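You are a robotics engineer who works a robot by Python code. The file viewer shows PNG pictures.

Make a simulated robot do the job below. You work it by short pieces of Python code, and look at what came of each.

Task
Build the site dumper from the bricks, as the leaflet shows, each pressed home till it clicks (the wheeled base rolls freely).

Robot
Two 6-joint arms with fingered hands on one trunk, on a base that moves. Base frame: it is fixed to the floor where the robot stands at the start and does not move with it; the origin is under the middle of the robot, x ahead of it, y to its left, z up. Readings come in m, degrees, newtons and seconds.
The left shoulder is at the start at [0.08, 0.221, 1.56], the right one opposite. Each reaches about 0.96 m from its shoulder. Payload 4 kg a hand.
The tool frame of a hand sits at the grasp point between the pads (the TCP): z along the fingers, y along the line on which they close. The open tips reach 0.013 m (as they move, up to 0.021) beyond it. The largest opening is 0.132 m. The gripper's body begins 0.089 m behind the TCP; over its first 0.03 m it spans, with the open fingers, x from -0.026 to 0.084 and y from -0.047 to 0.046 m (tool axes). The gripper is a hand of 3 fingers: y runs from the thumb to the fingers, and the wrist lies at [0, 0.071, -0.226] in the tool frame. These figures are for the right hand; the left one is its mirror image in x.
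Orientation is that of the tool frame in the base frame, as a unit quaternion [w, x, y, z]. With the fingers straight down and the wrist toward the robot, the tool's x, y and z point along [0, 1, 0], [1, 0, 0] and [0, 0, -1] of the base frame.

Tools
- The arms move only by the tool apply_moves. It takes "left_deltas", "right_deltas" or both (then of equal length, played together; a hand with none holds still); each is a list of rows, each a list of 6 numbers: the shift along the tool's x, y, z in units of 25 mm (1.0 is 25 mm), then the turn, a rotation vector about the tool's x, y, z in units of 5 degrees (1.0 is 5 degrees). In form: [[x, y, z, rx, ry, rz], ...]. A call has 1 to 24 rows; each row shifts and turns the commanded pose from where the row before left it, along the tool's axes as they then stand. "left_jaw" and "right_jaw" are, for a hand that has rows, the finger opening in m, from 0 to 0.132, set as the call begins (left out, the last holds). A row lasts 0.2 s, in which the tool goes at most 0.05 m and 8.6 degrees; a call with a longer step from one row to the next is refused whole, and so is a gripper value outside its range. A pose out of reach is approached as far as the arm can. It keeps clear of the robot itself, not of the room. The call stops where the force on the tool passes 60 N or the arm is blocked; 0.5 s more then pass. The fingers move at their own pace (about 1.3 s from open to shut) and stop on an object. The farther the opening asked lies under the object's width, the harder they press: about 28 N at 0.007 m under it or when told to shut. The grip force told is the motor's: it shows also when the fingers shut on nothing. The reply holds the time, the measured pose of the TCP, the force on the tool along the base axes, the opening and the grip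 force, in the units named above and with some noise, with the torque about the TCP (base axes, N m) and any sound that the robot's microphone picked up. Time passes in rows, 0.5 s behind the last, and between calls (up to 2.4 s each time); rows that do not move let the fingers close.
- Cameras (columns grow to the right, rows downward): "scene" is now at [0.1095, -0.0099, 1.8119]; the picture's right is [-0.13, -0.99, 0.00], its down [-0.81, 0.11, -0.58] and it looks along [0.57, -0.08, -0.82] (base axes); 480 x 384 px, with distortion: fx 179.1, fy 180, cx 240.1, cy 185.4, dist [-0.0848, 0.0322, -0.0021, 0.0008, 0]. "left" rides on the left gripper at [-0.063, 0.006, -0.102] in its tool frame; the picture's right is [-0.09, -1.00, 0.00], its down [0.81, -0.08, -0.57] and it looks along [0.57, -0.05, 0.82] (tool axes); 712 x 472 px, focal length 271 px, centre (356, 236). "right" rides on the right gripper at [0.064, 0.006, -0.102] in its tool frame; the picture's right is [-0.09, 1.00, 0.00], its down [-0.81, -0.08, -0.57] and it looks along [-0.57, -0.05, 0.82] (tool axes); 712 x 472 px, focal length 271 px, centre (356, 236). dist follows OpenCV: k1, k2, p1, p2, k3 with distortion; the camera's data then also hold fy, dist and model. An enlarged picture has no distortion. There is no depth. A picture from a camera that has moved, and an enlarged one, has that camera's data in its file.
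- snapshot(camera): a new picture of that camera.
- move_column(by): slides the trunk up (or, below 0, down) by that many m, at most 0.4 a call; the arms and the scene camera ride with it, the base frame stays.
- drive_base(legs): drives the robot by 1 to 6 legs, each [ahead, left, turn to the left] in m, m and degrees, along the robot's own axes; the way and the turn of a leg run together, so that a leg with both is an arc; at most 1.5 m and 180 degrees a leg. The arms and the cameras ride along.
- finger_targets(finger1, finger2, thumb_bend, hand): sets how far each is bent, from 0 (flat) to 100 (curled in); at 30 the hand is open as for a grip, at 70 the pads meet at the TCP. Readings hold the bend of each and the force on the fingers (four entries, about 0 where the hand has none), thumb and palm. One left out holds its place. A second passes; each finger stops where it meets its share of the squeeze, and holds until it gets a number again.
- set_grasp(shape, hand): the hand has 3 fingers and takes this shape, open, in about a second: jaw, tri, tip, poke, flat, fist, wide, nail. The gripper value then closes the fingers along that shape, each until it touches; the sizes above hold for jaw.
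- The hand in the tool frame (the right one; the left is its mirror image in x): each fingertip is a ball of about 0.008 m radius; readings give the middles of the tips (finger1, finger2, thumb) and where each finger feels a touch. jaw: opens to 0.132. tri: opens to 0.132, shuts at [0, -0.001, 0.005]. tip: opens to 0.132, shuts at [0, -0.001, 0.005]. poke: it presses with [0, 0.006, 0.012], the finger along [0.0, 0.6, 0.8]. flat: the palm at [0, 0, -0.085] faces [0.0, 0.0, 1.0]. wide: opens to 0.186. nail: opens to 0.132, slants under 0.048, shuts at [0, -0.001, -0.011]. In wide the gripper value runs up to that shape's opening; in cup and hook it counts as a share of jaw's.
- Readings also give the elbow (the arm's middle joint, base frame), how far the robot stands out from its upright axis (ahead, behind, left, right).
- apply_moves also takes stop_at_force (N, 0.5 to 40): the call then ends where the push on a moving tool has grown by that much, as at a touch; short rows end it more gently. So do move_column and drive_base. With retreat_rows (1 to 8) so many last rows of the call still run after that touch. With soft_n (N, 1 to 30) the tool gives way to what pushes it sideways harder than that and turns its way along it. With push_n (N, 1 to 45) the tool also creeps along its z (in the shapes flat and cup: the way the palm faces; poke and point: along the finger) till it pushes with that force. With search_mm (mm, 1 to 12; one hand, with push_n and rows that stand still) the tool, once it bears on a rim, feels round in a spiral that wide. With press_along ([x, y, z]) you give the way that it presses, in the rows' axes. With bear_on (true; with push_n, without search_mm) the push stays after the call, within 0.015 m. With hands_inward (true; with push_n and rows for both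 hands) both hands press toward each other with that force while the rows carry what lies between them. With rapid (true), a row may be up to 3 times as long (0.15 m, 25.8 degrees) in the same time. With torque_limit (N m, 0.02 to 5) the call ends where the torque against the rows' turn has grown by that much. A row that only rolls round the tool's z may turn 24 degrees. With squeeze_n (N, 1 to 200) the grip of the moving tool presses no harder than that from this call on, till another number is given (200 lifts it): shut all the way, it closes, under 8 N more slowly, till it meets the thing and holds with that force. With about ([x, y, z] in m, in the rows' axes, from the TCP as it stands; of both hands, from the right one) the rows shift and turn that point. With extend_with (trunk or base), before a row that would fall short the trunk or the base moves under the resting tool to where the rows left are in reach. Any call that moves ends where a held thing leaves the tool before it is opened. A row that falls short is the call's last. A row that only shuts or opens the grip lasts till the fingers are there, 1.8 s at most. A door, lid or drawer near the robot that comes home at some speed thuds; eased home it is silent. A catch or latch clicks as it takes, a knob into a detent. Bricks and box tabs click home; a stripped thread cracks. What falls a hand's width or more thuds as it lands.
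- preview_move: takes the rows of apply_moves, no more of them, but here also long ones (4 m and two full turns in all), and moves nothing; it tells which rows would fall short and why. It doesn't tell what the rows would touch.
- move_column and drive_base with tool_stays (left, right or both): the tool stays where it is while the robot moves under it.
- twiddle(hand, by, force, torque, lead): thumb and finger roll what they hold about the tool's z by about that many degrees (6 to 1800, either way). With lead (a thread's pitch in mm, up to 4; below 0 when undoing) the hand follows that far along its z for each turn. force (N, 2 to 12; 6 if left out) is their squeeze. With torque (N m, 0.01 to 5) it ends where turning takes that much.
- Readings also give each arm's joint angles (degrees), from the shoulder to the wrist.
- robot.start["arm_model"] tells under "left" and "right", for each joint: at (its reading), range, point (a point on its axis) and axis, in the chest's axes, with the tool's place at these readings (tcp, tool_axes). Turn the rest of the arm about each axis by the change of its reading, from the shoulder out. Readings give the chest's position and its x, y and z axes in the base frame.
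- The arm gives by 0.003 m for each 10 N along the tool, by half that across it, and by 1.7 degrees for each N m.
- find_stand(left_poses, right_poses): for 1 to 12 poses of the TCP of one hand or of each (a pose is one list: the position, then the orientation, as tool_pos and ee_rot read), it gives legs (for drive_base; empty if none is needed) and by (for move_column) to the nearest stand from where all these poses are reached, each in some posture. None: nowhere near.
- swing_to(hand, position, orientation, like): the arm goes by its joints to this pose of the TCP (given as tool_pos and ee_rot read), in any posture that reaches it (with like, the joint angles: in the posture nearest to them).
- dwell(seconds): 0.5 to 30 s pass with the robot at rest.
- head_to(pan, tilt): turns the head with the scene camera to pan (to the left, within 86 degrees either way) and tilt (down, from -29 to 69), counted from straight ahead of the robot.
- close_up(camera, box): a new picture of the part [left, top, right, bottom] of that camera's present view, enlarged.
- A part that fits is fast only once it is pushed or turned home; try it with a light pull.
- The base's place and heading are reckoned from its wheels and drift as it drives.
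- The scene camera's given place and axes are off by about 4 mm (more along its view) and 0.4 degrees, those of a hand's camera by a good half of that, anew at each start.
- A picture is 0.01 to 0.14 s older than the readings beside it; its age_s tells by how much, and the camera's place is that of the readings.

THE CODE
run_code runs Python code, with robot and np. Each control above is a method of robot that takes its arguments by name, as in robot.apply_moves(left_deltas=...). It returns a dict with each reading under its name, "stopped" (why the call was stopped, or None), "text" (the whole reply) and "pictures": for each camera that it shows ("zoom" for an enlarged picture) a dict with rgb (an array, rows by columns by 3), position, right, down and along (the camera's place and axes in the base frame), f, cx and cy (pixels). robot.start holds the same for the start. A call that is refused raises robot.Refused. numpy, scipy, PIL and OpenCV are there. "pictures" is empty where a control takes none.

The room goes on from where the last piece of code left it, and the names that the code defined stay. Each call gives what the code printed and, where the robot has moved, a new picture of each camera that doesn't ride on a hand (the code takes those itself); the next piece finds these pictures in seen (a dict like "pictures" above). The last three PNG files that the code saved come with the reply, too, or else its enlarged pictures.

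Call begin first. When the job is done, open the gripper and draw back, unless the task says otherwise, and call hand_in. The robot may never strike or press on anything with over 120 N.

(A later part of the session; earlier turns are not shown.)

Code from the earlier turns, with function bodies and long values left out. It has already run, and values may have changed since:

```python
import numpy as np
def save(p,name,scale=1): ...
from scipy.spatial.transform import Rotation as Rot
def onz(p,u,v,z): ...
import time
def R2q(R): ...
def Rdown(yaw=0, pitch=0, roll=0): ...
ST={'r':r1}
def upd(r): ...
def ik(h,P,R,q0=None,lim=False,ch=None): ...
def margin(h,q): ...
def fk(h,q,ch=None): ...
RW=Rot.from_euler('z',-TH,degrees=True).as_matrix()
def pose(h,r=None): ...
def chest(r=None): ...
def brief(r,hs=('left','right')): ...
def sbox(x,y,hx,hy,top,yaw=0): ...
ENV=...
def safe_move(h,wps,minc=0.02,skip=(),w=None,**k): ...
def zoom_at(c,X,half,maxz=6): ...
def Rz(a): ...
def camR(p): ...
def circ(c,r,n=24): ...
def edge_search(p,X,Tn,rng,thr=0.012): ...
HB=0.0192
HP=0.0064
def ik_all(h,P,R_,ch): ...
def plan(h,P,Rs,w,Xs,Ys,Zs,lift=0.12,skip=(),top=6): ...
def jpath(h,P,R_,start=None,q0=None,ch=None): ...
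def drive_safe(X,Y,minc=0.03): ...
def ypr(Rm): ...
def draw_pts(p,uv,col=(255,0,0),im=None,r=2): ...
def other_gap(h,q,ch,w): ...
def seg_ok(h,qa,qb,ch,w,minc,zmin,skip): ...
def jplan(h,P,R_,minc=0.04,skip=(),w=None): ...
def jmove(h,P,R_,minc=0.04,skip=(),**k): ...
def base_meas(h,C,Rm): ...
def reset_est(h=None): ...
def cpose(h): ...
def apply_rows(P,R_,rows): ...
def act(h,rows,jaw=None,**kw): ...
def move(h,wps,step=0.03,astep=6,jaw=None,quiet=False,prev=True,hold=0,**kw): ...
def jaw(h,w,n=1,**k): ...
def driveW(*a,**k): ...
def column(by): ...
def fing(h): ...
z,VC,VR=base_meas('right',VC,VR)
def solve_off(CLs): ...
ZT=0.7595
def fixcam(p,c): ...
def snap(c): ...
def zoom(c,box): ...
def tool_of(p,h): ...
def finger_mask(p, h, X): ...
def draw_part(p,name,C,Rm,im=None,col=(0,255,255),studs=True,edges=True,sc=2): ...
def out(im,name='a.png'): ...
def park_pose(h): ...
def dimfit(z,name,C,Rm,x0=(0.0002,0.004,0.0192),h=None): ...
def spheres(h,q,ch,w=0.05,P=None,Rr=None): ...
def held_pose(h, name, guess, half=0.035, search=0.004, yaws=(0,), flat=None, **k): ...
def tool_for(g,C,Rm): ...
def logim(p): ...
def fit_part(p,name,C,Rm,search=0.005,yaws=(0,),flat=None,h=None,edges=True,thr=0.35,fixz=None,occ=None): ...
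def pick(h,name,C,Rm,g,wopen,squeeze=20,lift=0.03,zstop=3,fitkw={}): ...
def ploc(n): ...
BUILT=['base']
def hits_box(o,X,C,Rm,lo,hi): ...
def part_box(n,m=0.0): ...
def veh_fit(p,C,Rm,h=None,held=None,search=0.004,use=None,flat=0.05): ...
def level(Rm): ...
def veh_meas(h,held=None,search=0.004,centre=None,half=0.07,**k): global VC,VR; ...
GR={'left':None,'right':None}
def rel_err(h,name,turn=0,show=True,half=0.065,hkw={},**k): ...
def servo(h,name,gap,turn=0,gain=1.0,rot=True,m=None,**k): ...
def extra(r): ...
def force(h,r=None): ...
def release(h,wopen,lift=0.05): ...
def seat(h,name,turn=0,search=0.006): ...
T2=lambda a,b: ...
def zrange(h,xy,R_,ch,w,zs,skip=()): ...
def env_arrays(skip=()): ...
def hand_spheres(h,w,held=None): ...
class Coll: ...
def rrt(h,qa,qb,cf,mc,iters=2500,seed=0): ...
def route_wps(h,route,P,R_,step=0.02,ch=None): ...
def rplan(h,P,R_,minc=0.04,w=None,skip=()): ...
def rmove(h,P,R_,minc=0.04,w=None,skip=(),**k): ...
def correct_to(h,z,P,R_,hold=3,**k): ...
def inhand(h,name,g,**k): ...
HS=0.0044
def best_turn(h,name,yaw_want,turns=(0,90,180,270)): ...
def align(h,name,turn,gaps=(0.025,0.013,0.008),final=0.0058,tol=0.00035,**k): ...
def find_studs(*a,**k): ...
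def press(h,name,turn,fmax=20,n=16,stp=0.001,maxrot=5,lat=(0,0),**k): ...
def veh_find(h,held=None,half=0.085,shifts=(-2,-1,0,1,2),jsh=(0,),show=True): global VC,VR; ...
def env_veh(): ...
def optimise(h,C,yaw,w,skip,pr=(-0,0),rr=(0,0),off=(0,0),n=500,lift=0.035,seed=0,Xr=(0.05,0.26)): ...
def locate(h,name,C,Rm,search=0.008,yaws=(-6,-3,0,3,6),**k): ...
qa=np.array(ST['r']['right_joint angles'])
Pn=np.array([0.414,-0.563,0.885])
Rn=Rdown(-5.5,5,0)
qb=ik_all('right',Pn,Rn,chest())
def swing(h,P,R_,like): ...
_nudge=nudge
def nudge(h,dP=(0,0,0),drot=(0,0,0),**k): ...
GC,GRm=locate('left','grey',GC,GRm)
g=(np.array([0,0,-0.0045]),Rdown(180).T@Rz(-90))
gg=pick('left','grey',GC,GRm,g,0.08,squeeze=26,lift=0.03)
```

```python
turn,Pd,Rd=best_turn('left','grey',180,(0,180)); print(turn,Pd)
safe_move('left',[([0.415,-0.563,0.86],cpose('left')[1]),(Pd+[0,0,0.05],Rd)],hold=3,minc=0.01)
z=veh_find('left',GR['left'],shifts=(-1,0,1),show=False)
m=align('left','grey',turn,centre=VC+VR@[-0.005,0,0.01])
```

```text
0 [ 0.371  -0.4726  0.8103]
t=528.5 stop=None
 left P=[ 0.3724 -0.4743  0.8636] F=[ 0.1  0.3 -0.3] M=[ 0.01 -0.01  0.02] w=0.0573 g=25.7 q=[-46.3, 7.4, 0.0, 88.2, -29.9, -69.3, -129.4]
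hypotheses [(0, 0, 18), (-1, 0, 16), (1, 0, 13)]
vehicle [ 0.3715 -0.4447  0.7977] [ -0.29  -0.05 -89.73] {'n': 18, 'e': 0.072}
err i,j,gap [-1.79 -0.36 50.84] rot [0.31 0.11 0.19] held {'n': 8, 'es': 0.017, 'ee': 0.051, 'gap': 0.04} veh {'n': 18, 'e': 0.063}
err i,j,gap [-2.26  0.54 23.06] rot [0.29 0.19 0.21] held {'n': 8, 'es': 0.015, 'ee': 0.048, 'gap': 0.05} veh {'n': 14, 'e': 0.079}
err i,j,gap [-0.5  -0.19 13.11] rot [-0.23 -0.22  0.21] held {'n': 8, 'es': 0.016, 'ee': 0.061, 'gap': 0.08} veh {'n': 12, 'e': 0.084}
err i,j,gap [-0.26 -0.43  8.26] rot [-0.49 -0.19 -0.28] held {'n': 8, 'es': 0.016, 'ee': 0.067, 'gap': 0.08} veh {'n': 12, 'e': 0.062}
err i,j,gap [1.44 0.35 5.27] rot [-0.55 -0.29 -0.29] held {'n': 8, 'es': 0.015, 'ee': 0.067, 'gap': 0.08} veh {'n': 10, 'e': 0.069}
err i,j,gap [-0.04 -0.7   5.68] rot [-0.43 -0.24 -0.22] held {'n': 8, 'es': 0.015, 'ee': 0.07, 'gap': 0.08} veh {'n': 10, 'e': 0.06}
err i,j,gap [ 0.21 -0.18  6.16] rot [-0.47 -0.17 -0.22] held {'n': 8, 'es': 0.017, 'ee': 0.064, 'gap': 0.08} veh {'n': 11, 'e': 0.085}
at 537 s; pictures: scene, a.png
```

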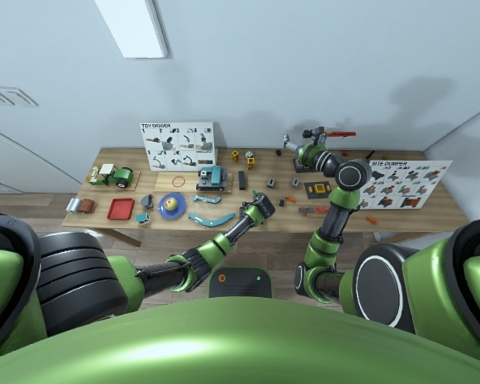

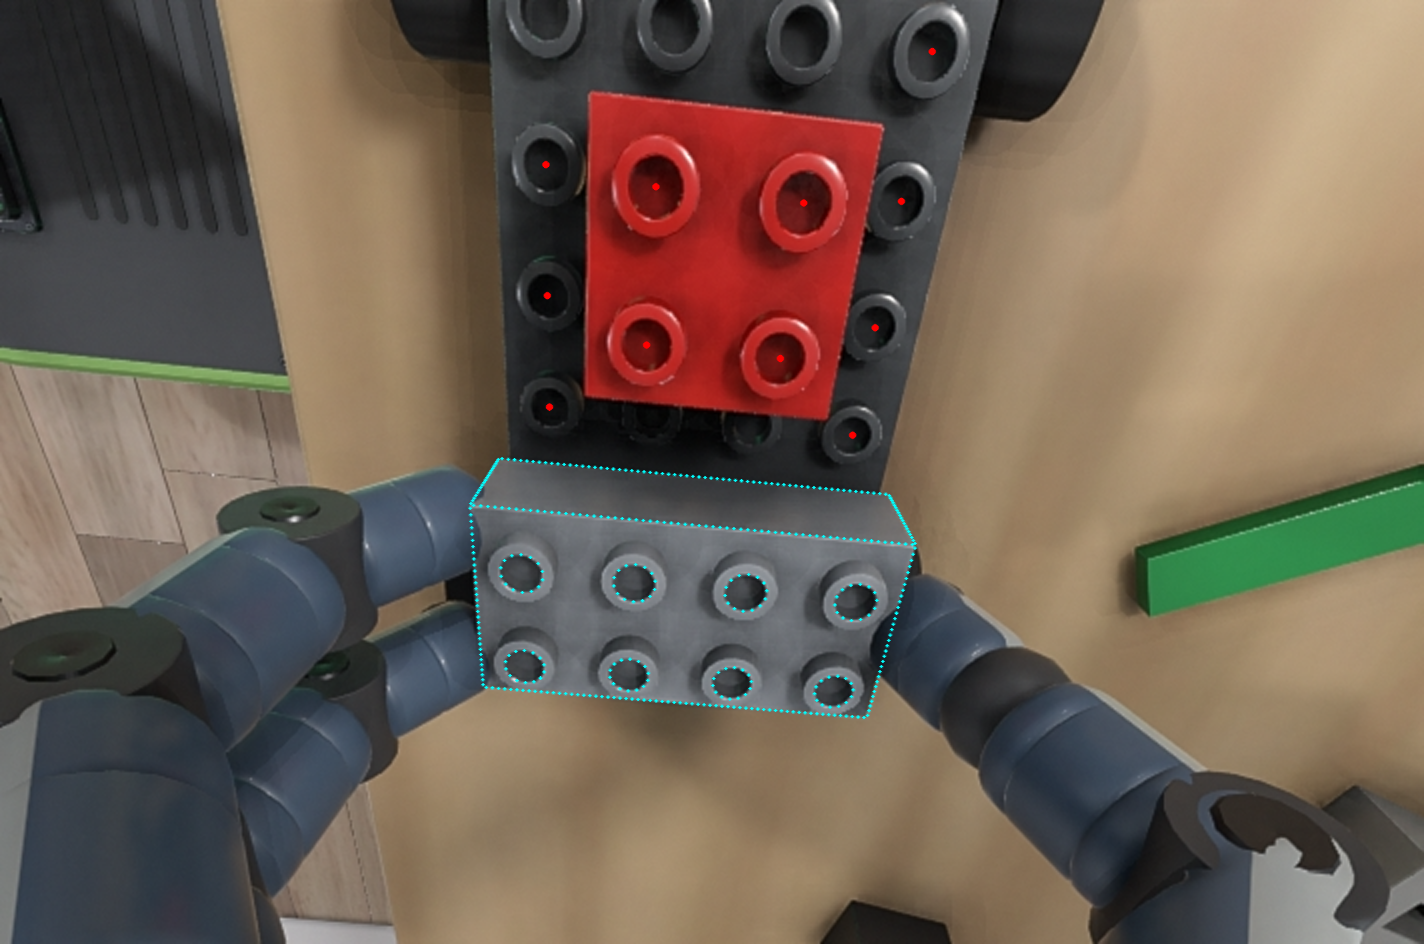

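```python
ok=press('left','grey',turn,fmax=30,n=22,stp=0.0012,centre=VC+VR@[-0.005,0,0.01]); fing('left'); print(ok,VC,ypr(VR))
```

```text
0 [0.3 0.7 0.1]   err i,j,gap [-0.45 -0.25  4.84] rot [-0.37 -0.28 -0.19] held {'n': 8, 'es': 0.014, 'ee': 0.064, 'gap': 0.09} veh {'n': 9, 'e': 0.052}
1 [-0.4  0.3  0.2]   err i,j,gap [0.16 0.2  3.85] rot [-0.52 -0.24 -0.5 ] held {'n': 8, 'es': 0.016, 'ee': 0.069, 'gap': 0.08} veh {'n': 11, 'e': 0.085}
2 [-0.4  0.7  3. ]   err i,j,gap [0.35 0.2  3.41] rot [-0.32 -0.23 -0.04] held {'n': 8, 'es': 0.013, 'ee': 0.063, 'gap': 0.08} veh {'n': 9, 'e': 0.065}
3 [-1.4 -0.2  4.2]   err i,j,gap [0.33 0.3  3.24] rot [-0.18 -0.21  0.1 ] held {'n': 8, 'es': 0.012, 'ee': 0.067, 'gap': 0.09} veh {'n': 8, 'e': 0.045}
4 [-3.   0.3  7.8]   err i,j,gap [0.34 0.18 3.06] rot [-0.3  -0.21 -0.  ] held {'n': 8, 'es': 0.016, 'ee': 0.065, 'gap': 0.09} veh {'n': 9, 'e': 0.067}
5 [-3.7  0.5  9.6]   err i,j,gap [0.37 0.18 2.97] rot [-0.34 -0.25  0.02] held {'n': 8, 'es': 0.014, 'ee': 0.062, 'gap': 0.1} veh {'n': 11, 'e': 0.072}
6 [-3.8  0.4 10.6]   err i,j,gap [0.35 0.24 2.94] rot [-0.27 -0.23  0.04] held {'n': 8, 'es': 0.015, 'ee': 0.065, 'gap': 0.1} veh {'n': 9, 'e': 0.064}
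7 [-3.   0.3 12.1]   err i,j,gap [0.36 0.2  2.87] rot [-0.26 -0.23  0.02] held {'n': 8, 'es': 0.013, 'ee': 0.068, 'gap': 0.09} veh {'n': 9, 'e': 0.066}
8 [-3.4 -0.4 15.3]   err i,j,gap [0.32 0.32 2.79] rot [-0.29 -0.13  0.08] held {'n': 8, 'es': 0.016, 'ee': 0.068, 'gap': 0.1} veh {'n': 8, 'e': 0.046}
9 [-2.7 -0.2 16.7]   err i,j,gap [0.3  0.29 2.65] rot [-0.47 -0.    0.07] held {'n': 8, 'es': 0.018, 'ee': 0.069, 'gap': 0.1} veh {'n': 8, 'e': 0.05}
10 [-4.3 -0.2 16.1]   err i,j,gap [0.31 0.21 0.97] rot [-0.81  0.17  0.07] held {'n': 8, 'es': 0.018, 'ee': 0.066, 'gap': 0.1} veh {'n': 9, 'e': 0.072}
11 [-2.   0.2 17.1]   err i,j,gap [0.31 0.2  1.  ] rot [-0.85  0.18  0.02] held {'n': 8, 'es': 0.018, 'ee': 0.072, 'gap': 0.09} veh {'n': 9, 'e': 0.069}
12 [-3.2  0.3 17.6] heard: click  err i,j,gap [ 0.32  0.19 -0.12] rot [ 0.11 -0.35  0.01] held {'n': 8, 'es': 0.018, 'ee': 0.066, 'gap': 0.09} veh {'n': 9, 'e': 0.067}
   tips [[-0.0118, 0.0375, 0.0052], [0.012, 0.0379, 0.0052], [0.0003, -0.0372, 0.0029]] ff [15.0, 15.1, 0.0, 0.0, 27.5, 0.0] {'left_touch': [[-0.0121, 0.033, 0.005], [0.011, 0.0334, 0.005], [0.0007, -0.0307, 0.003]]}
True [ 0.3707 -0.4452  0.797 ] [ -0.29   0.15 -89.65]
at 547 s; pictures: scene, a.png
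```

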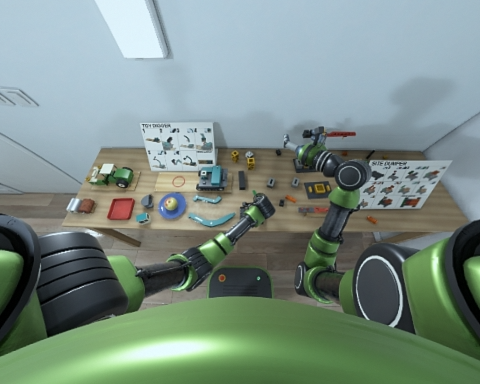

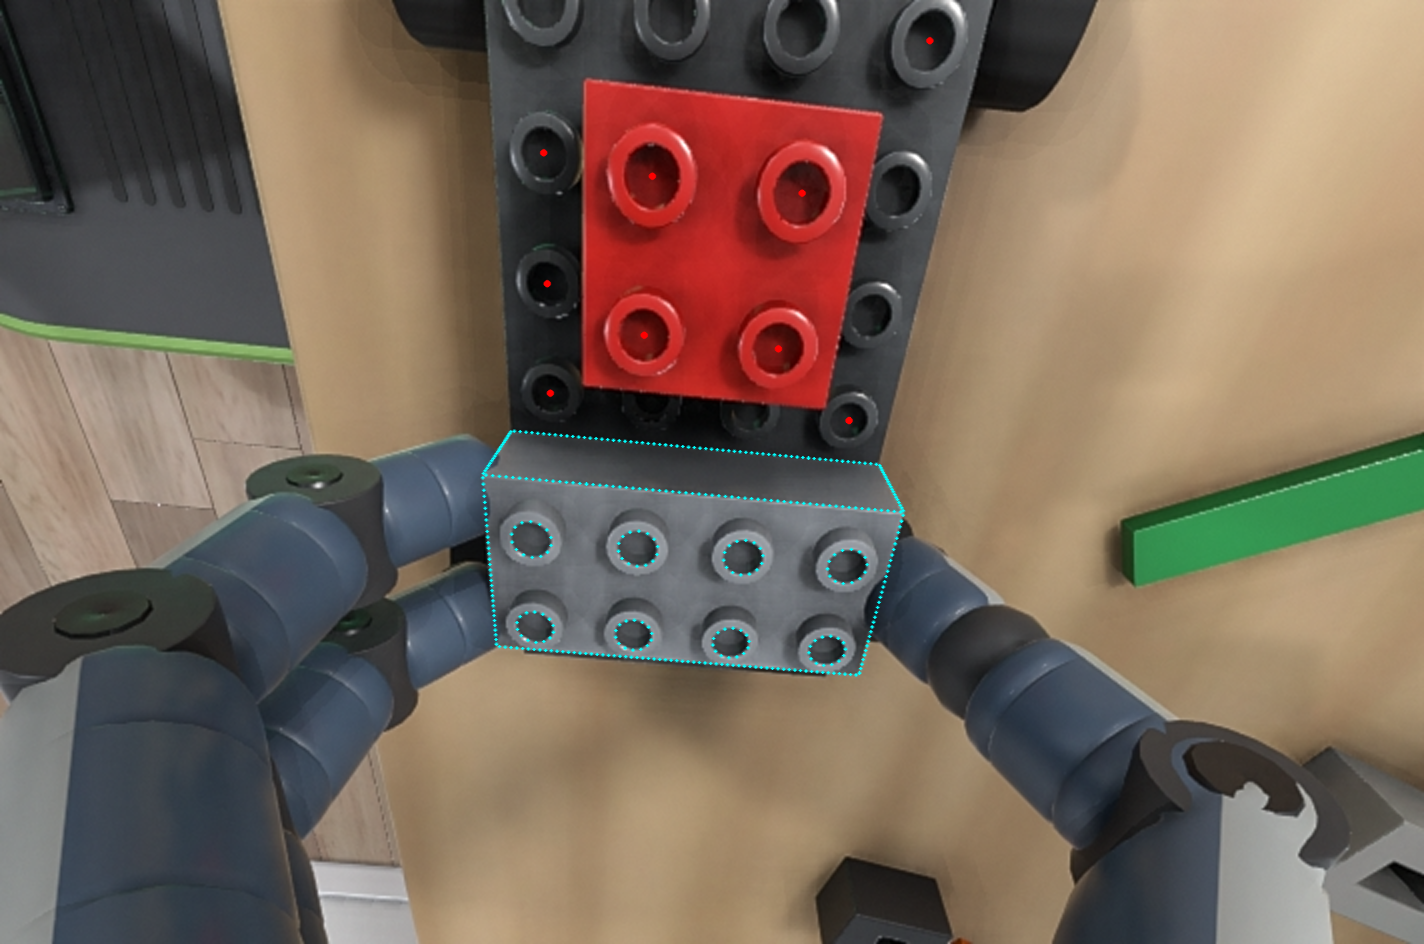

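```python
def unload(h,f=2.0):
    for k in range(14):
        F=force(h)
        if F[2]<f: break
        r=nudge(h,(0,0,float(np.clip(F[2]*0.00025,0.0008,0.003))),hold=1)
        if extra(r): print(extra(r))
    print('unloaded',force(h).round(1))
unload('left')
r=nudge('left',VR@[0.062,0,0],step=0.004,hold=3,stop_at_force=6); brief(r,('left',)); VC=VC+VR@[0.062,0,0]
BUILT.append('grey'); release('left',0.08,0.06); z=veh_find('left',shifts=(-1,0,1))
```

```text
unloaded [-0.  -0.1 -0.9]
t=553.2 stop=None
 left P=[ 0.3723 -0.5388  0.811 ] F=[ 0.2 -0.1  2.4] M=[0.02 0.04 0.01] w=0.0579 g=26.0 q=[-51.4, 16.5, 0.0, 67.3, -34.0, -62.1, -118.5]
released [-0.5 -0.3 -0.1] 
t=558.7 stop=None
 left P=[ 0.3705 -0.5383  0.8724] F=[-0.7 -0.2  1.2] M=[ 0.    0.   -0.02] w=0.0797 g=0.0 q=[-51.3, 15.2, 0.0, 79.6, -31.5, -71.3, -125.0]
hypotheses [(0, 0, 23), (1, 0, 15), (-1, 0, 11)]
vehicle [ 0.3708 -0.5073  0.7975] [ -0.09   0.06 -89.88] {'n': 23, 'e': 0.067}
at 559 s; pictures: scene, a.png
```

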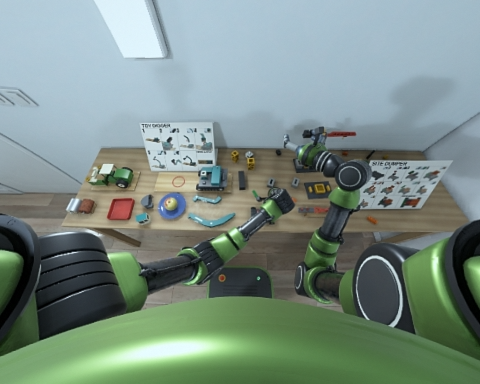

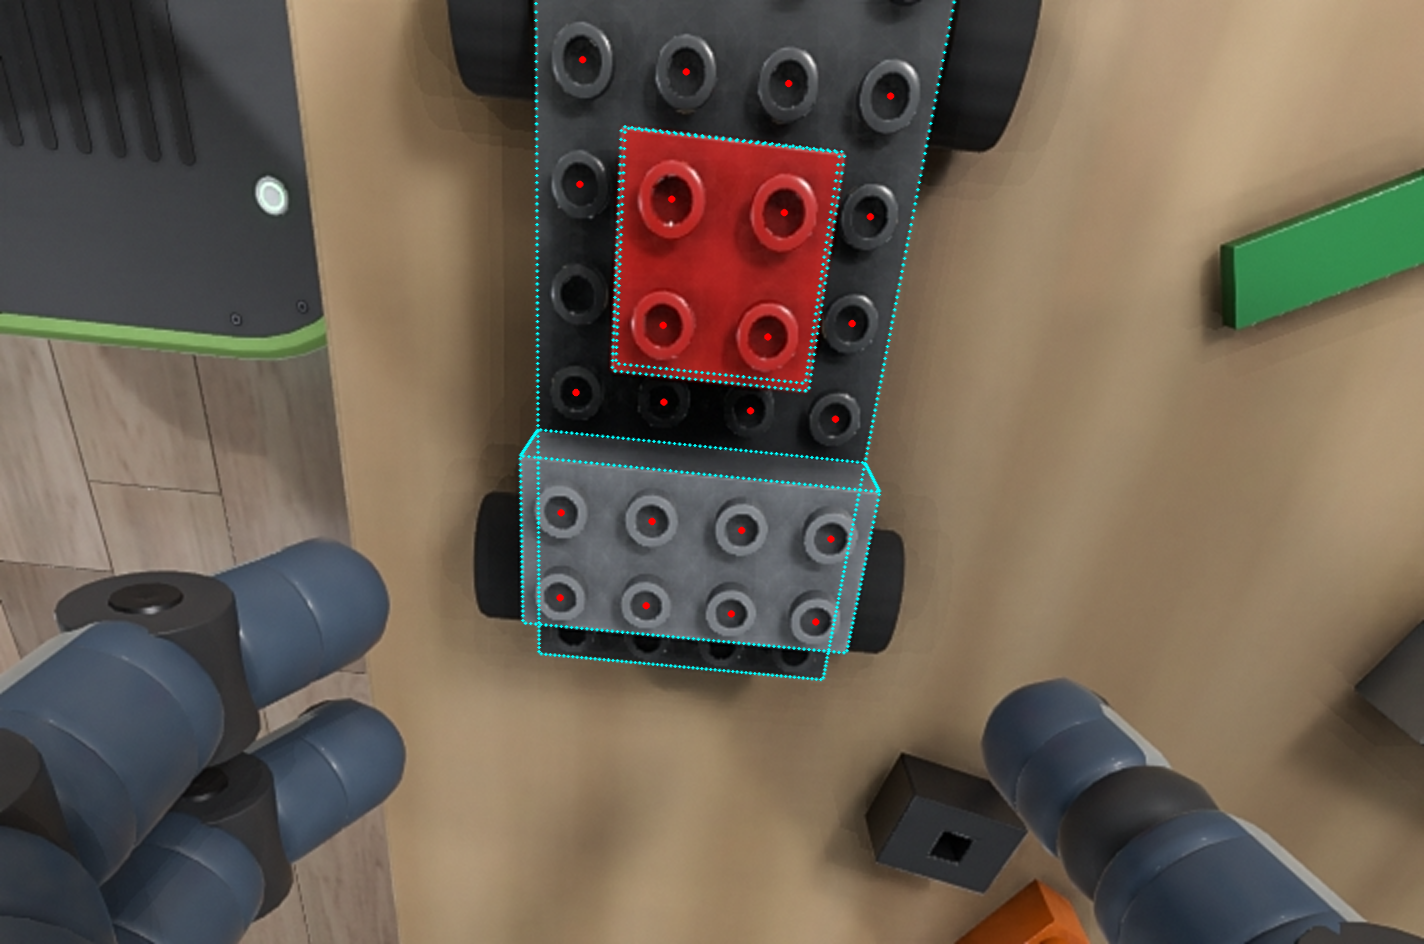

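```python
rmove('left',*park_pose('left'))
t0=time.time()
print('window')
for h in ('right','left'):
    for yaw in (42,-138): optimise(h,[0.80,-1.271,ZT+0.034],yaw,0.034,('win','table'),(-12,12),(-20,20),(-0.012,0.012))
    for yaw in (-48,132): optimise(h,[0.80,-1.271,ZT+0.030],yaw,0.076,('win','table'),(-12,12),(-20,20))
print('o12')
for h in ('right','left'):
    for yaw in (-95,85): optimise(h,[0.8144,-1.1006,ZT+0.0135],yaw,0.044,('o12','table'),(-8,8),(-20,20))
print('o13b')
for h in ('right','left'):
    for yaw,w in ((-20,0.03),(-110,0.06),(70,0.06)): optimise(h,[0.659,-1.312,ZT+0.0135],yaw,w,('o13b','table','green'),(-8,8),(-15,15))
print('plate')
for yaw in (30,-60,120,-150): optimise('right',[0.697,-1.408,ZT+0.011],yaw,0.076,('plate','table','green','win'),(0,0.1),(0,0.1))
print(time.time()-t0)
```

```text
route 2 min clearance 0.040 []
t=573.4 stop=None
 left P=[ 0.4792 -0.1766  1.2578] F=[ 0.7 -0.2 -0.2] M=[ 0.02 -0.01 -0.01] w=0.0797 g=0.0 q=[14.4, -0.3, 0.0, 142.8, 55.6, -85.5, 69.0]
window
right 42 score 0.023 [  0.1905  -1.0675   1.5139  12.     -20.       0.012 ] [-12.  27.   0.  38. -30. -83. -17.] (20, (0.03, 'wall', 'finger'), (0.03, 'wall', 'finger'))
right -138 score 0.022 [ 0.1828 -0.9451  1.57   -1.0467 15.7726 -0.0118] [ 13.  26.   0.  27.  59. -29.  72.] (9, (0.026, 'wall', 'finger'), (0.026, 'wall', 'finger'))
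right -48 score 0.006 [ 0.1462 -1.0159  1.4359  6.3718 16.9228  0.    ] [ 12.  37.   0.  34.  32. -92.  27.] (15, (0.01, 'green', 'tip'), (0.01, 'wall', 'finger'))
right 132 score 0.007 [ 0.1531 -1.0353  1.5185 -0.0354 -7.9577  0.    ] [ -2.  29.   0.  33. -44. -38. -97.] (15, (0.009, 'green', 'tip'), (0.009, 'wall', 'finger'))
left 42 score 0.010 [  0.1844  -1.1232   1.4127   6.0459 -16.9846   0.007 ] [-28.  43.   0.  29.  39. -73.  53.] (11, (0.017, 'wall', 'wrist'), (0.015, 'leaflet', 'elbow'))
left -138 score 0.023 [ 0.2248 -1.3     1.5664 -6.1111 10.3797 -0.012 ] [-29.  26.   0.  26. -63. -46. -62.] (8, (0.027, 'wall', 'finger'), (0.027, 'wall', 'finger'))
left -48 score 0.005 [ 0.2237 -1.2666  1.4596  8.3852 13.8822  0.    ] [-31.  39.   0.  27. -20. -94.  -9.] (9, (0.01, 'green', 'tip'), (0.01, 'wall', 'finger'))
left 132 score 0.006 [  0.1914  -1.3      1.5393   0.1064 -10.4524   0.    ] [-20.  29.   0.  28.  31. -20. 123.] (10, (0.008, 'green', 'tip'), (0.008, 'wall', 'cam'))
o12
right -95 score -0.005 [ 0.2472 -0.4888  1.3766  3.5466 20.      0.    ] [ 47.  43.   0.  30.  39. -88.  34.] (12, (-0.001, 'wall', 'cam'), (-0.001, 'wall', 'cam'))
right 85 score 0.008 [ 0.2597 -1.1508  1.4572  7.7998 -7.0256  0.    ] [-35.  36.   0.  31. -28. -85. -41.] (13, (0.011, 'wall', 'wrist'), (0.011, 'wall', 'wrist'))
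left -95 score 0.013 [ 0.2071 -1.3     1.4864 -1.533   7.2804  0.    ] [-11.  28.   0.  38. -45. -71. -64.] (20, (0.014, 'lat0', 'cam'), (0.015, 'wall', 'sidebox'))
left 85 score -0.011 [  0.2092  -1.2733   1.5112   8.     -17.4431   0.    ] [ -1.  20.   0.  46.  40. -59.  61.] (28, (-0.005, 'wall', 'cam'), (-0.005, 'wall', 'cam'))
o13b
right -20 score 0.027 [ 0.2518 -1.2696  1.5481 -6.6464  0.0013  0.    ] [-19.  25.   0.  29.  27. -93.  31.] (11, (0.028, 'stand', 'tip'), (0.039, 'leaflet', 'fore'))
right -110 score 0.017 [  0.26    -0.9287   1.561   -1.12   -14.8681   0.    ] [ 36.  25.   0.  27.  36. -80.  64.] (9, (0.021, 'leaflet', 'fore'), (0.024, 'leaflet', 'fore'))
right 70 score 0.032 [ 0.2277 -0.9861  1.57   -2.2521 10.6183  0.    ] [  6.  23.   0.  27. -40. -77. -62.] (9, (0.035, 'plate', 'tip'), (0.035, 'leaflet', 'fore'))
left -20 score 0.024 [ 0.26   -1.3     1.5457  0.8097 -7.1278  0.    ] [-30.  25.   0.  31.  12. -94.   4.] (10, (0.025, 'stand', 'tip'), (0.039, 'leaflet', 'fore'))
left -110 score 0.012 [  0.2361  -1.3      1.5221   1.6764 -13.0625   0.    ] [-40.  30.   0.  27. -32. -84. -64.] (9, (0.015, 'leaflet', 'fore'), (0.019, 'leaflet', 'fore'))
left 70 score 0.032 [ 0.2588 -1.2929  1.57   -3.3715  9.1348  0.    ] [-24.  23.   0.  27.  49. -66.  71.] (9, (0.036, 'plate', 'tip'), (0.038, 'leaflet', 'fore'))
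plate
right 30 score 0.002 [ 0.2035 -0.9842  1.5017  0.0803  0.0223  0.    ] [ 19.  32.   0.  28. -29. -89. -41.] (10, (0.002, 'cone', 'finger'), (0.019, 'cone', 'tip'))
right -60 score 0.018 [ 0.26   -1.2904  1.559   0.      0.0735  0.    ] [ -6.  13.   0.  48.  36. -81.  53.] (27, (0.018, 'o13b', 'finger'), (0.029, 'leaflet', 'fore'))
right 120 score 0.007 [ 0.2462 -0.8587  1.568   0.0087  0.0516  0.    ] [  38.   24.    0.   28.  -45.  -20. -119.] (10, (0.007, 'leaflet', 'fore'), (0.017, 'leaflet', 'fore'))
right -150 score -0.007 [ 0.26   -0.8785  1.5496  0.0855  0.0708  0.    ] [ 49.  27.   0.  28.  49. -57.  72.] (10, (-0.007, 'leaflet', 'fore'), (0.005, 'leaflet', 'fore'))
71.44465017318726
at 573 s; pictures: scene
```

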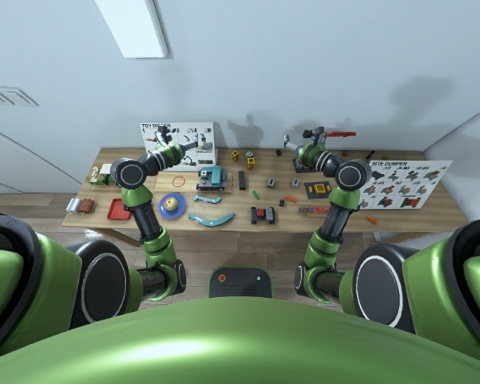

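```python
column(0.10); drive_safe(-0.05,-0.95); drive_safe(0.19,-0.95); print(chest()[0])
Rw=Rdown(-138,0,14); Pw=np.array([0.80,-1.271,ZT+0.033])+Rdown(-138)[:,0]*-0.012-Rw[:,2]*0.005
rmove('right',Pw+[-0.015,0,0.07],Rw,jaw=0.036,minc=0.03,hold=3)
WC,WR=locate('right','win',[0.80,-1.271,ZT+2*HB+HS],Rz(42),search=0.009)
save(snap('right'),'b.png',2)
```

```text
chest [-0.0745 -0.3877  1.5579] None
base [0.6864, -0.6466, 49.8] un [ 0.9413 -0.0473] None
baseW [-0.0475 -0.9418  0.2   ]
base [0.8472, -0.4793, 50.0] un [0.9553 0.1842] None
baseW [ 0.1841 -0.9558  0.4   ]
[ 0.1842 -0.9541  1.5594]
route 3 min clearance 0.024 [[0.774, -1.267, 0.974]]
t=589.3 stop=None
 right P=[ 0.7768 -1.259   0.8661] F=[-0.9  0.8  0. ] M=[-0.01  0.    0.01] w=0.0361 g=0.1 q=[12.7, 10.2, 0.0, 67.6, 34.3, -48.1, 103.6]
win [ 0.8062 -1.2777  0.8005] [ 0.41 -0.44 42.43] {'n': 4, 'es': 0.016, 'ee': 0.067, 'gap': 0.12}
at 589 s; pictures: scene, a.png, b.png
```

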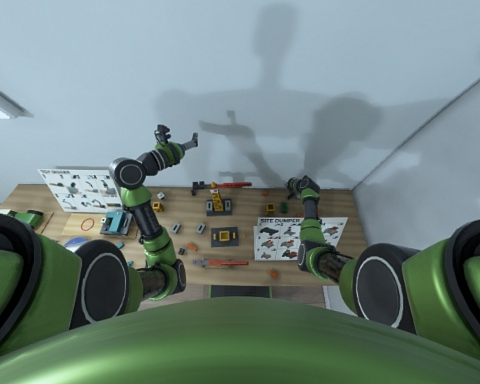

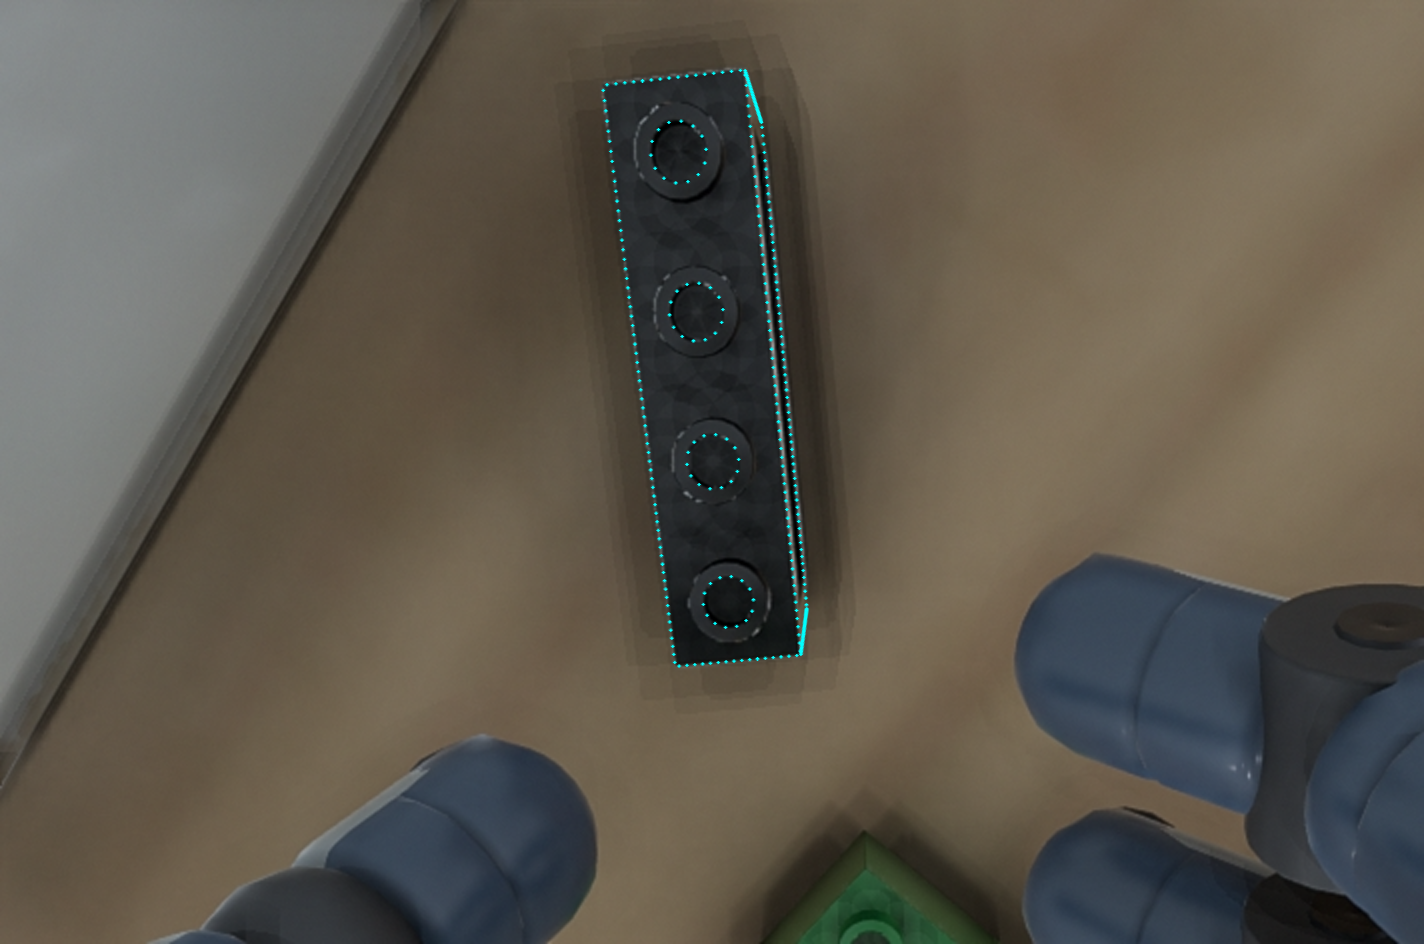

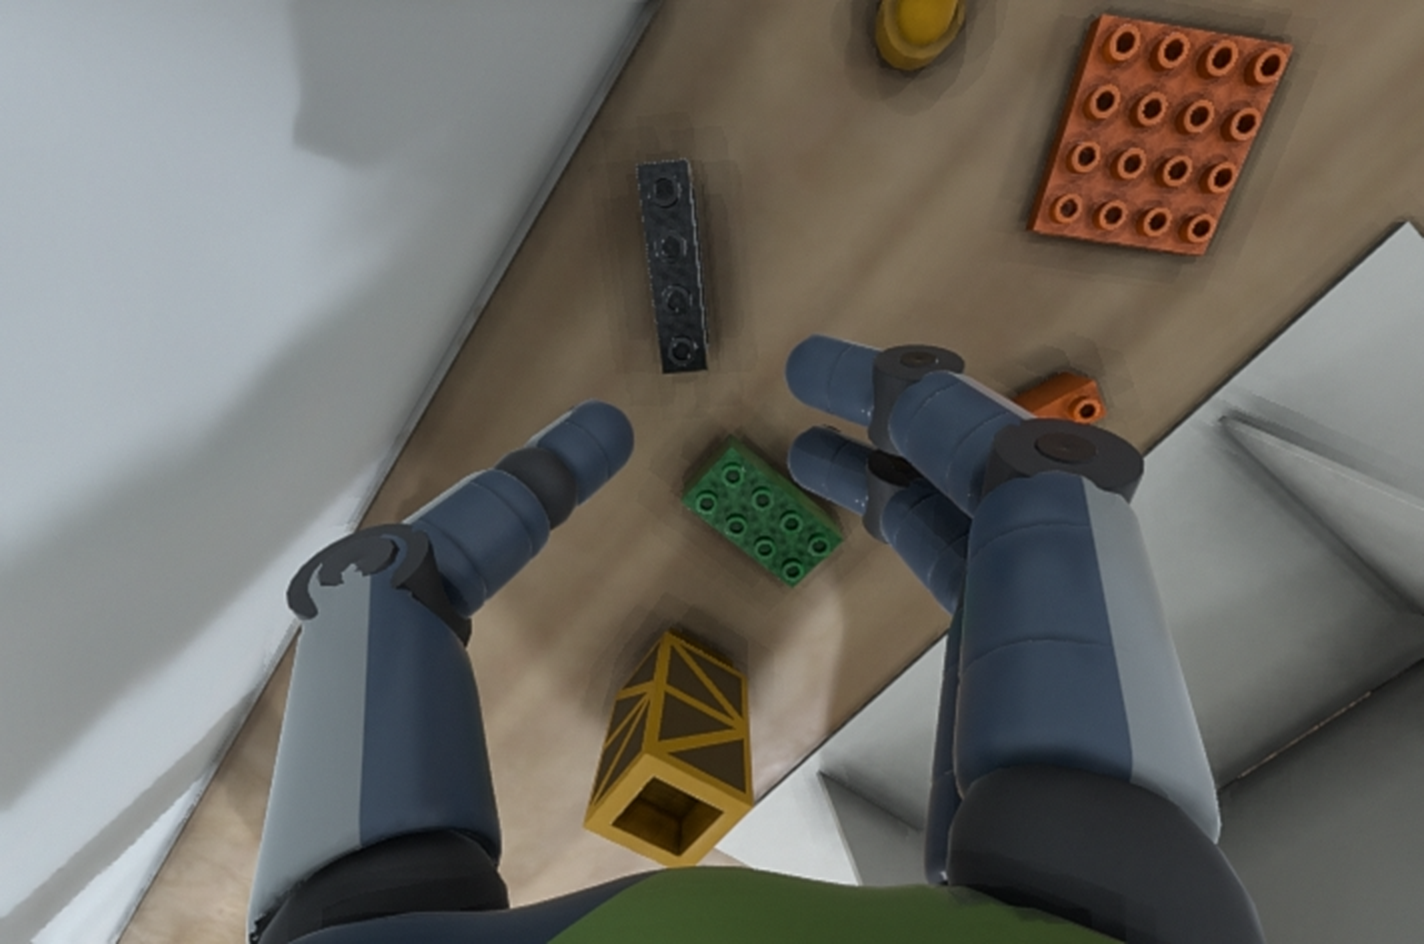

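```python
p=snap('right')
print('green',onz(p,763/2,523/2,ZT+HB+HS),'plate',onz(p,1166/2,138/2,ZT+HP+HS),'lat0',onz(p,668/2,812/2,0.843),'edge',onz(p,610/2,90/2,ZT),onz(p,360/2,535/2,ZT),'cone',onz(p,920/2,25/2,ZT+0.01))
def shift_env(dx,dy):
    global VC
    for k,(c,hf,Rm) in ENV.items(): ENV[k]=(c+[dx,dy,0],hf,Rm)
    VC=VC+[dx,dy,0]
VC_keep=VC.copy()
shift_env(0.005,-0.006); VC=VC_keep
Rw=Rdown(ypr(WR)[2]-180,0,14); Pw=np.array([WC[0],WC[1],WC[2]-HS-0.0055])+Rdown(-138)[:,0]*-0.012-Rw[:,2]*0.005
cf=Coll('right',0.036,('win','table')); q,e=ik('right',Pw,Rw); print(Pw,q,cf(q,True))
```

```text
green [ 0.7222 -1.2212  0.7831] plate [ 0.7017 -1.4096  0.7703] lat0 [ 0.6975 -1.1297  0.843 ] edge [ 0.861  -1.3104  0.7595] [ 0.8587 -1.0926  0.7595] cone [ 0.7887 -1.3831  0.7695]
[ 0.7973 -1.2679  0.7955] [ 12.9993  24.9108   0.      31.2516  51.9068 -32.3117  80.5502] (0.023, 'wall', 'finger', 0.292, 0.3)
at 589 s; pictures: none, as the robot has not moved
```

```python
g=(Rw.T@(WC-Pw),Rw.T@WR)
gw=pick('right','win',WC,WR,g,0.036,squeeze=14,lift=0.02); GR['right']=('win',gw); ENV.pop('win')
```

```text
pick corr [  0.9712  -0.7974 -26.6302] [-0.1977 -0.0243 -0.0259] {'n': 3, 'es': 0.011, 'ee': 0.036, 'gap': 0.15}
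t=595.0 stop=None
 right P=[ 0.8008 -1.2695  0.7964] F=[ 0.2  0.2 -0.6] M=[-0.01  0.02  0.01] w=0.0361 g=0.1 q=[13.3, 23.6, 0.0, 34.1, 50.4, -33.4, 82.3]
t=596.8 stop=None
 right P=[ 0.8007 -1.2696  0.7962] F=[ 0.4 -0.7  0. ] M=[-0.02  0.02 -0.01] w=0.0130 g=14.3 q=[13.3, 23.7, 0.0, 34.0, 50.5, -33.4, 82.2]
   tips [[0.012, 0.0132, 0.0048], [-0.0116, 0.0111, 0.0043], [0.0, -0.0135, 0.0034]] ff [7.4, 4.9, 0.0, 0.1, 11.3, 0.1] {'right_touch': [[0.0099, 0.0071, 0.005], [-0.0145, 0.0082, 0.0012], [0.001, -0.0078, 0.0006]]}
in hand [14.5195  0.0348 -3.7897] rot dev [0.921  1.8688 0.4679] {'n': 0, 'es': -1, 'ee': 0.112, 'gap': -0.0} w 0.0073 10.0
at 598 s; pictures: scene, a.png
```

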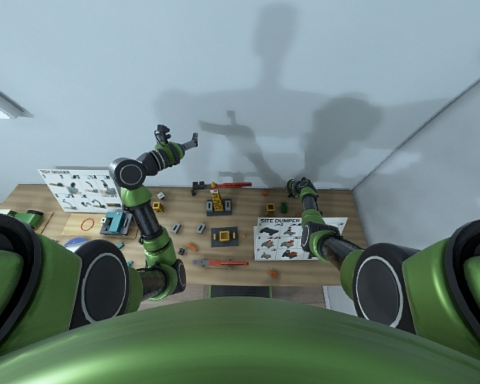

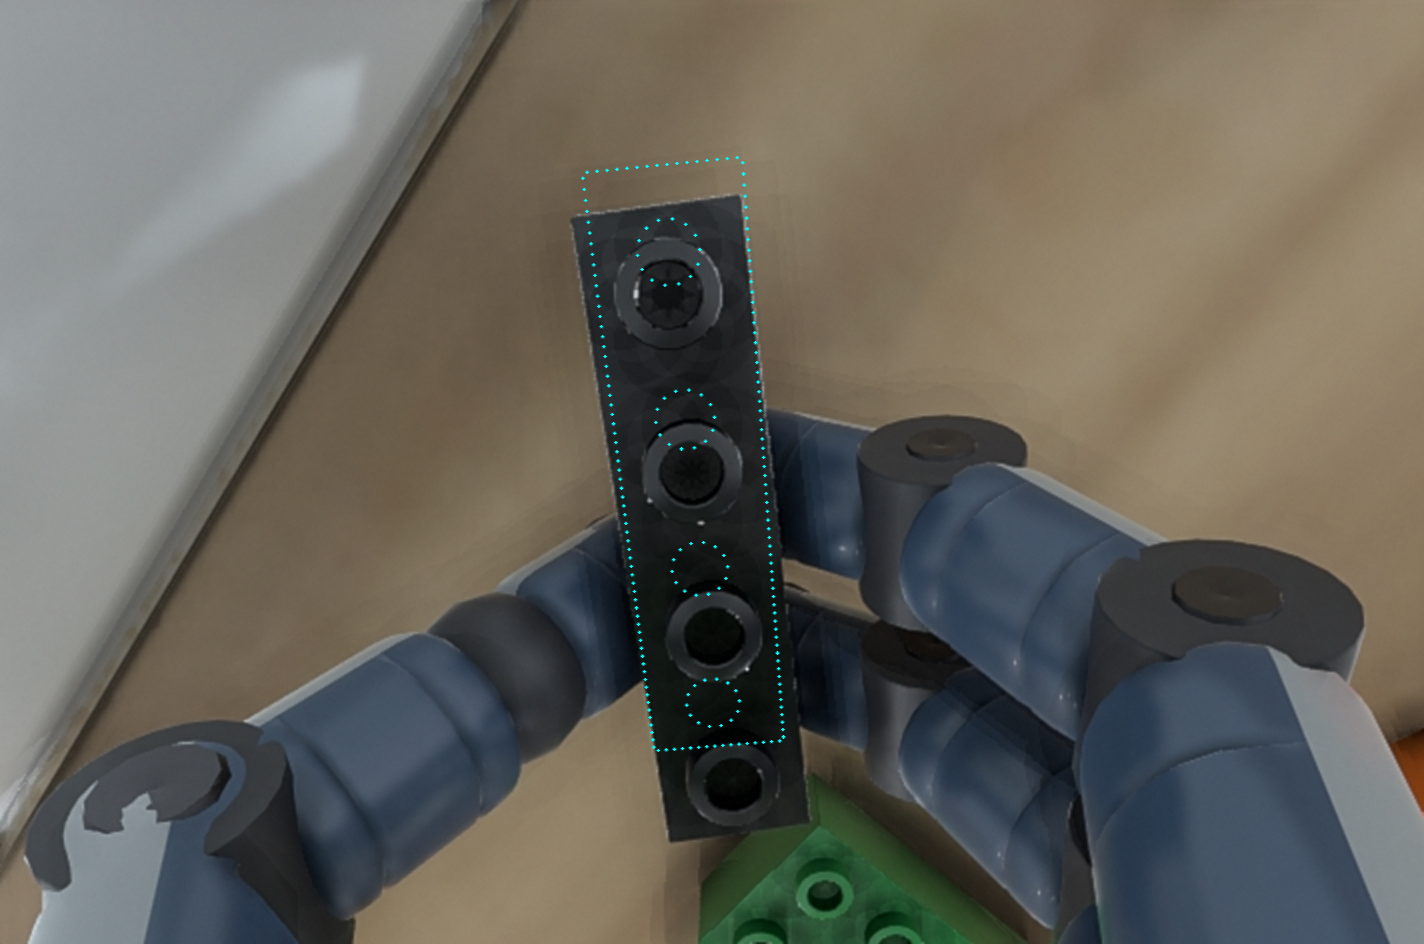

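```python
r=upd(robot.dwell(seconds=1)); brief(r,('right',)); fing('right')
z=zoom_at('right',pose('right')[0],0.05); Pt,Rt=tool_of(z,'right')
def multi_fit(z,name,cands,h=None,**k):
    res=[]
    for C,Rm in cands:
        try: C2,R2,info=fit_part(z,name,C,Rm,h=h,**k)
        except Exception as ex: continue
        res.append((-info['n'],info['es']+abs(info['gap'])*0.2+info['ee'],C2,R2,info))
    res.sort(key=lambda a:a[:2])
    for a in res[:3]: print(a[2],ypr(a[3]),a[4])
    return res[0][2:]
cands=[(Pt+Rt@(g[0]+[0,0,-dz]),Rt@Rot.from_euler('y',a,degrees=True).as_matrix()@g[1]) for dz in (0.004,0.008) for a in (-14,-7,0,7,14)]
C,Rm,info=multi_fit(z,'win',cands,h='right',search=0.007); out(draw_part(z,'win',C,Rm)); gw=(Rt.T@(C-Pt),Rt.T@Rm); print(gw[0]*1000)
```

```text
t=599.3 stop=None
 right P=[ 0.7974 -1.2697  0.8152] F=[-0.1  0.2 -0.4] M=[0.04 0.01 0.01] w=0.0074 g=9.6 q=[13.3, 19.5, 0.0, 45.0, 43.6, -38.1, 90.7]
   tips [[0.0125, 0.0064, 0.0037], [-0.0122, 0.0065, 0.0043], [0.0, -0.0078, 0.0017]] ff [2.6, 2.8, 0.1, 0.0, 5.2, 0.0] {'right_touch': [[0.0125, 0.005, -0.0011], [-0.012, -0.0002, 0.0023], [0.0004, -0.0033, -0.0006]]}
[ 0.8037 -1.2749  0.8339] [ 3.82 -4.68 43.64] {'n': 3, 'es': 0.024, 'ee': 0.081, 'gap': 0.04}
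[ 0.8037 -1.2749  0.8337] [ 3.94 -5.75 43.43] {'n': 3, 'es': 0.026, 'ee': 0.085, 'gap': 0.06}
[ 0.8024 -1.2731  0.8269] [13.01 -2.53 43.51] {'n': 2, 'es': 0.009, 'ee': 0.068, 'gap': -0.07}
[ 13.9689   1.0807 -15.6289]
at 599 s; pictures: scene, a.png
```

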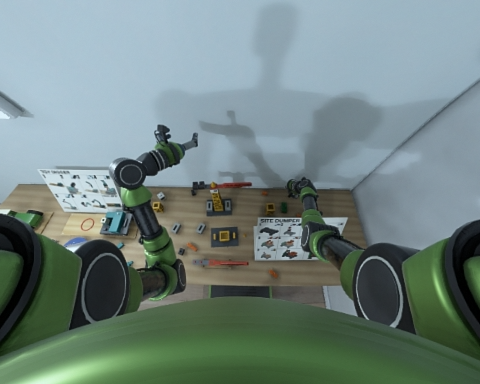

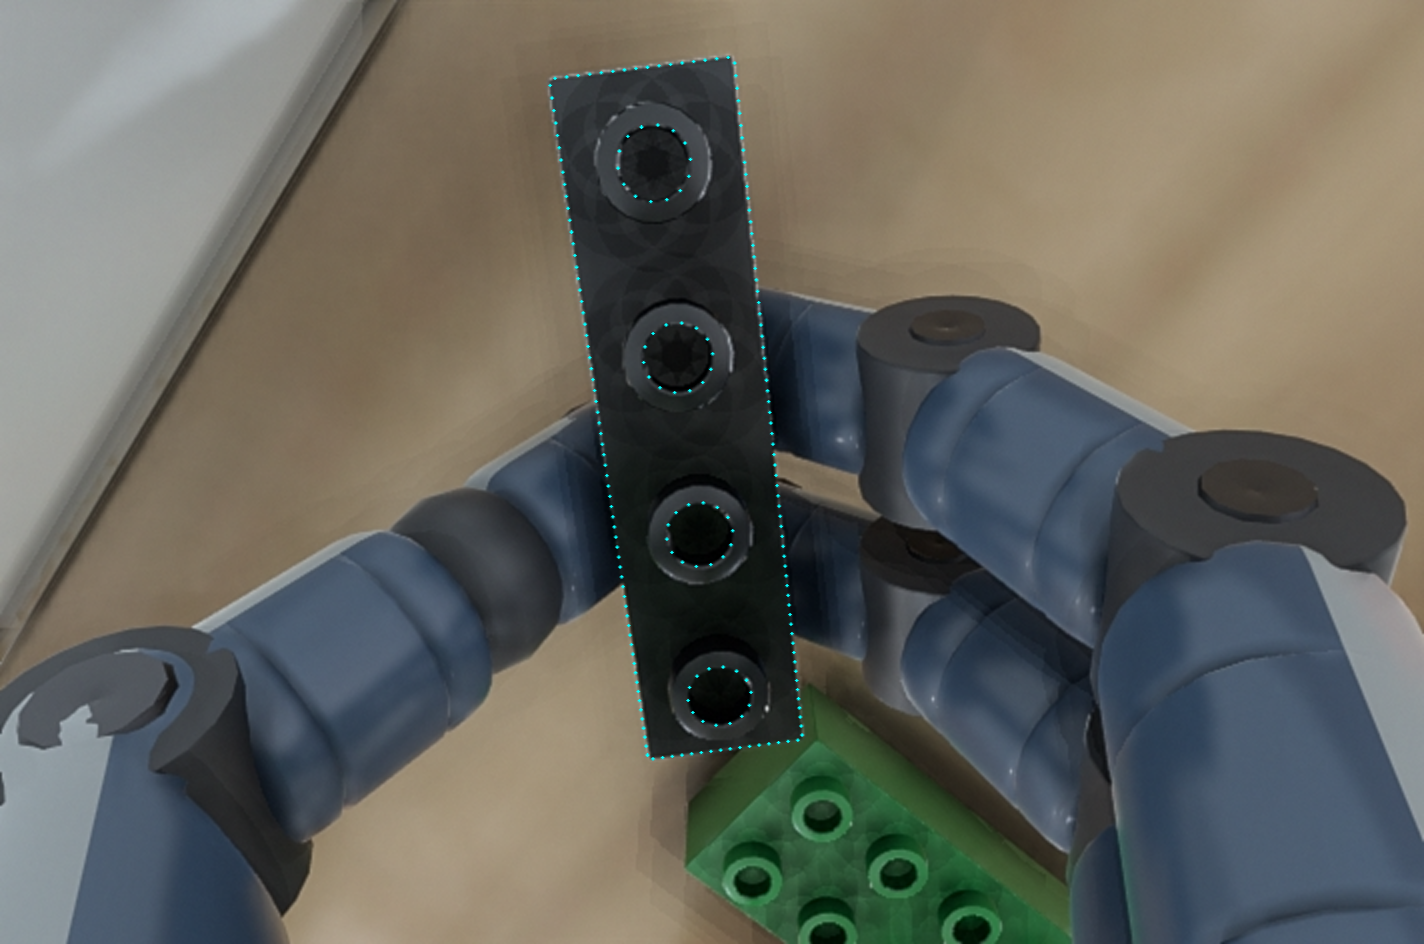

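```python
GR['right']=('win',gw)
nudge('right',(-0.01,0,0.03))
rmove('right',[0.70,-1.25,1.12],Rdown(-120,0,25),minc=0.03,w=0.02)
drive_safe(-0.12,-0.98); column(-0.05)
Pd,Rd=tool_for(gw,[0.34,-1.30,ZT+2*HB+HS],Rz(90))
print(Pd,Rd); rmove('right',Pd+[0,0,0.04],Rd,hold=3)
gw,z,C,Rm=inhand('right','win',gw); out(draw_part(z,'win',C,Rm))
zs=zoom_at('scene',C,0.09); out(draw_part(zs,'win',C,Rm),'b.png')
```

```text
route 2 min clearance 0.029 []
t=604.6 stop=None
 right P=[ 0.702  -1.2492  1.1203] F=[ 0.1 -0.2  0.3] M=[-0.04 -0.    0.  ] w=0.0067 g=10.3 q=[15.9, -3.5, 0.0, 124.3, 32.8, -87.1, 103.9]
base [0.667, -0.7222, 50.4] un [ 0.9756 -0.1174] None
baseW [-0.1177 -0.976   0.8   ]
chest [-0.1134 -0.9791  1.5087] None
[ 0.3315 -1.3002  0.7831] [[ 0.9526 -0.0261  0.303 ]
 [-0.0012 -0.9966 -0.0821]
 [ 0.3041  0.0779 -0.9494]]
route 2 min clearance 0.035 []
t=612.2 stop=None
 right P=[ 0.3341 -1.3002  0.8237] F=[ 0.6 -0.1 -0.5] M=[0.   0.   0.02] w=0.0053 g=9.8 q=[27.8, -5.8, 0.0, 87.3, 38.9, -85.7, 53.0]
in hand [ 13.97   1.43 -15.13] world [ 0.3403 -1.2993  0.8415] [ 0.67 -0.26 89.52] {'n': 4, 'es': 0.044, 'ee': 0.073, 'gap': 0.04} w 0.0053 9.8
at 612 s; pictures: scene, a.png, b.png
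```

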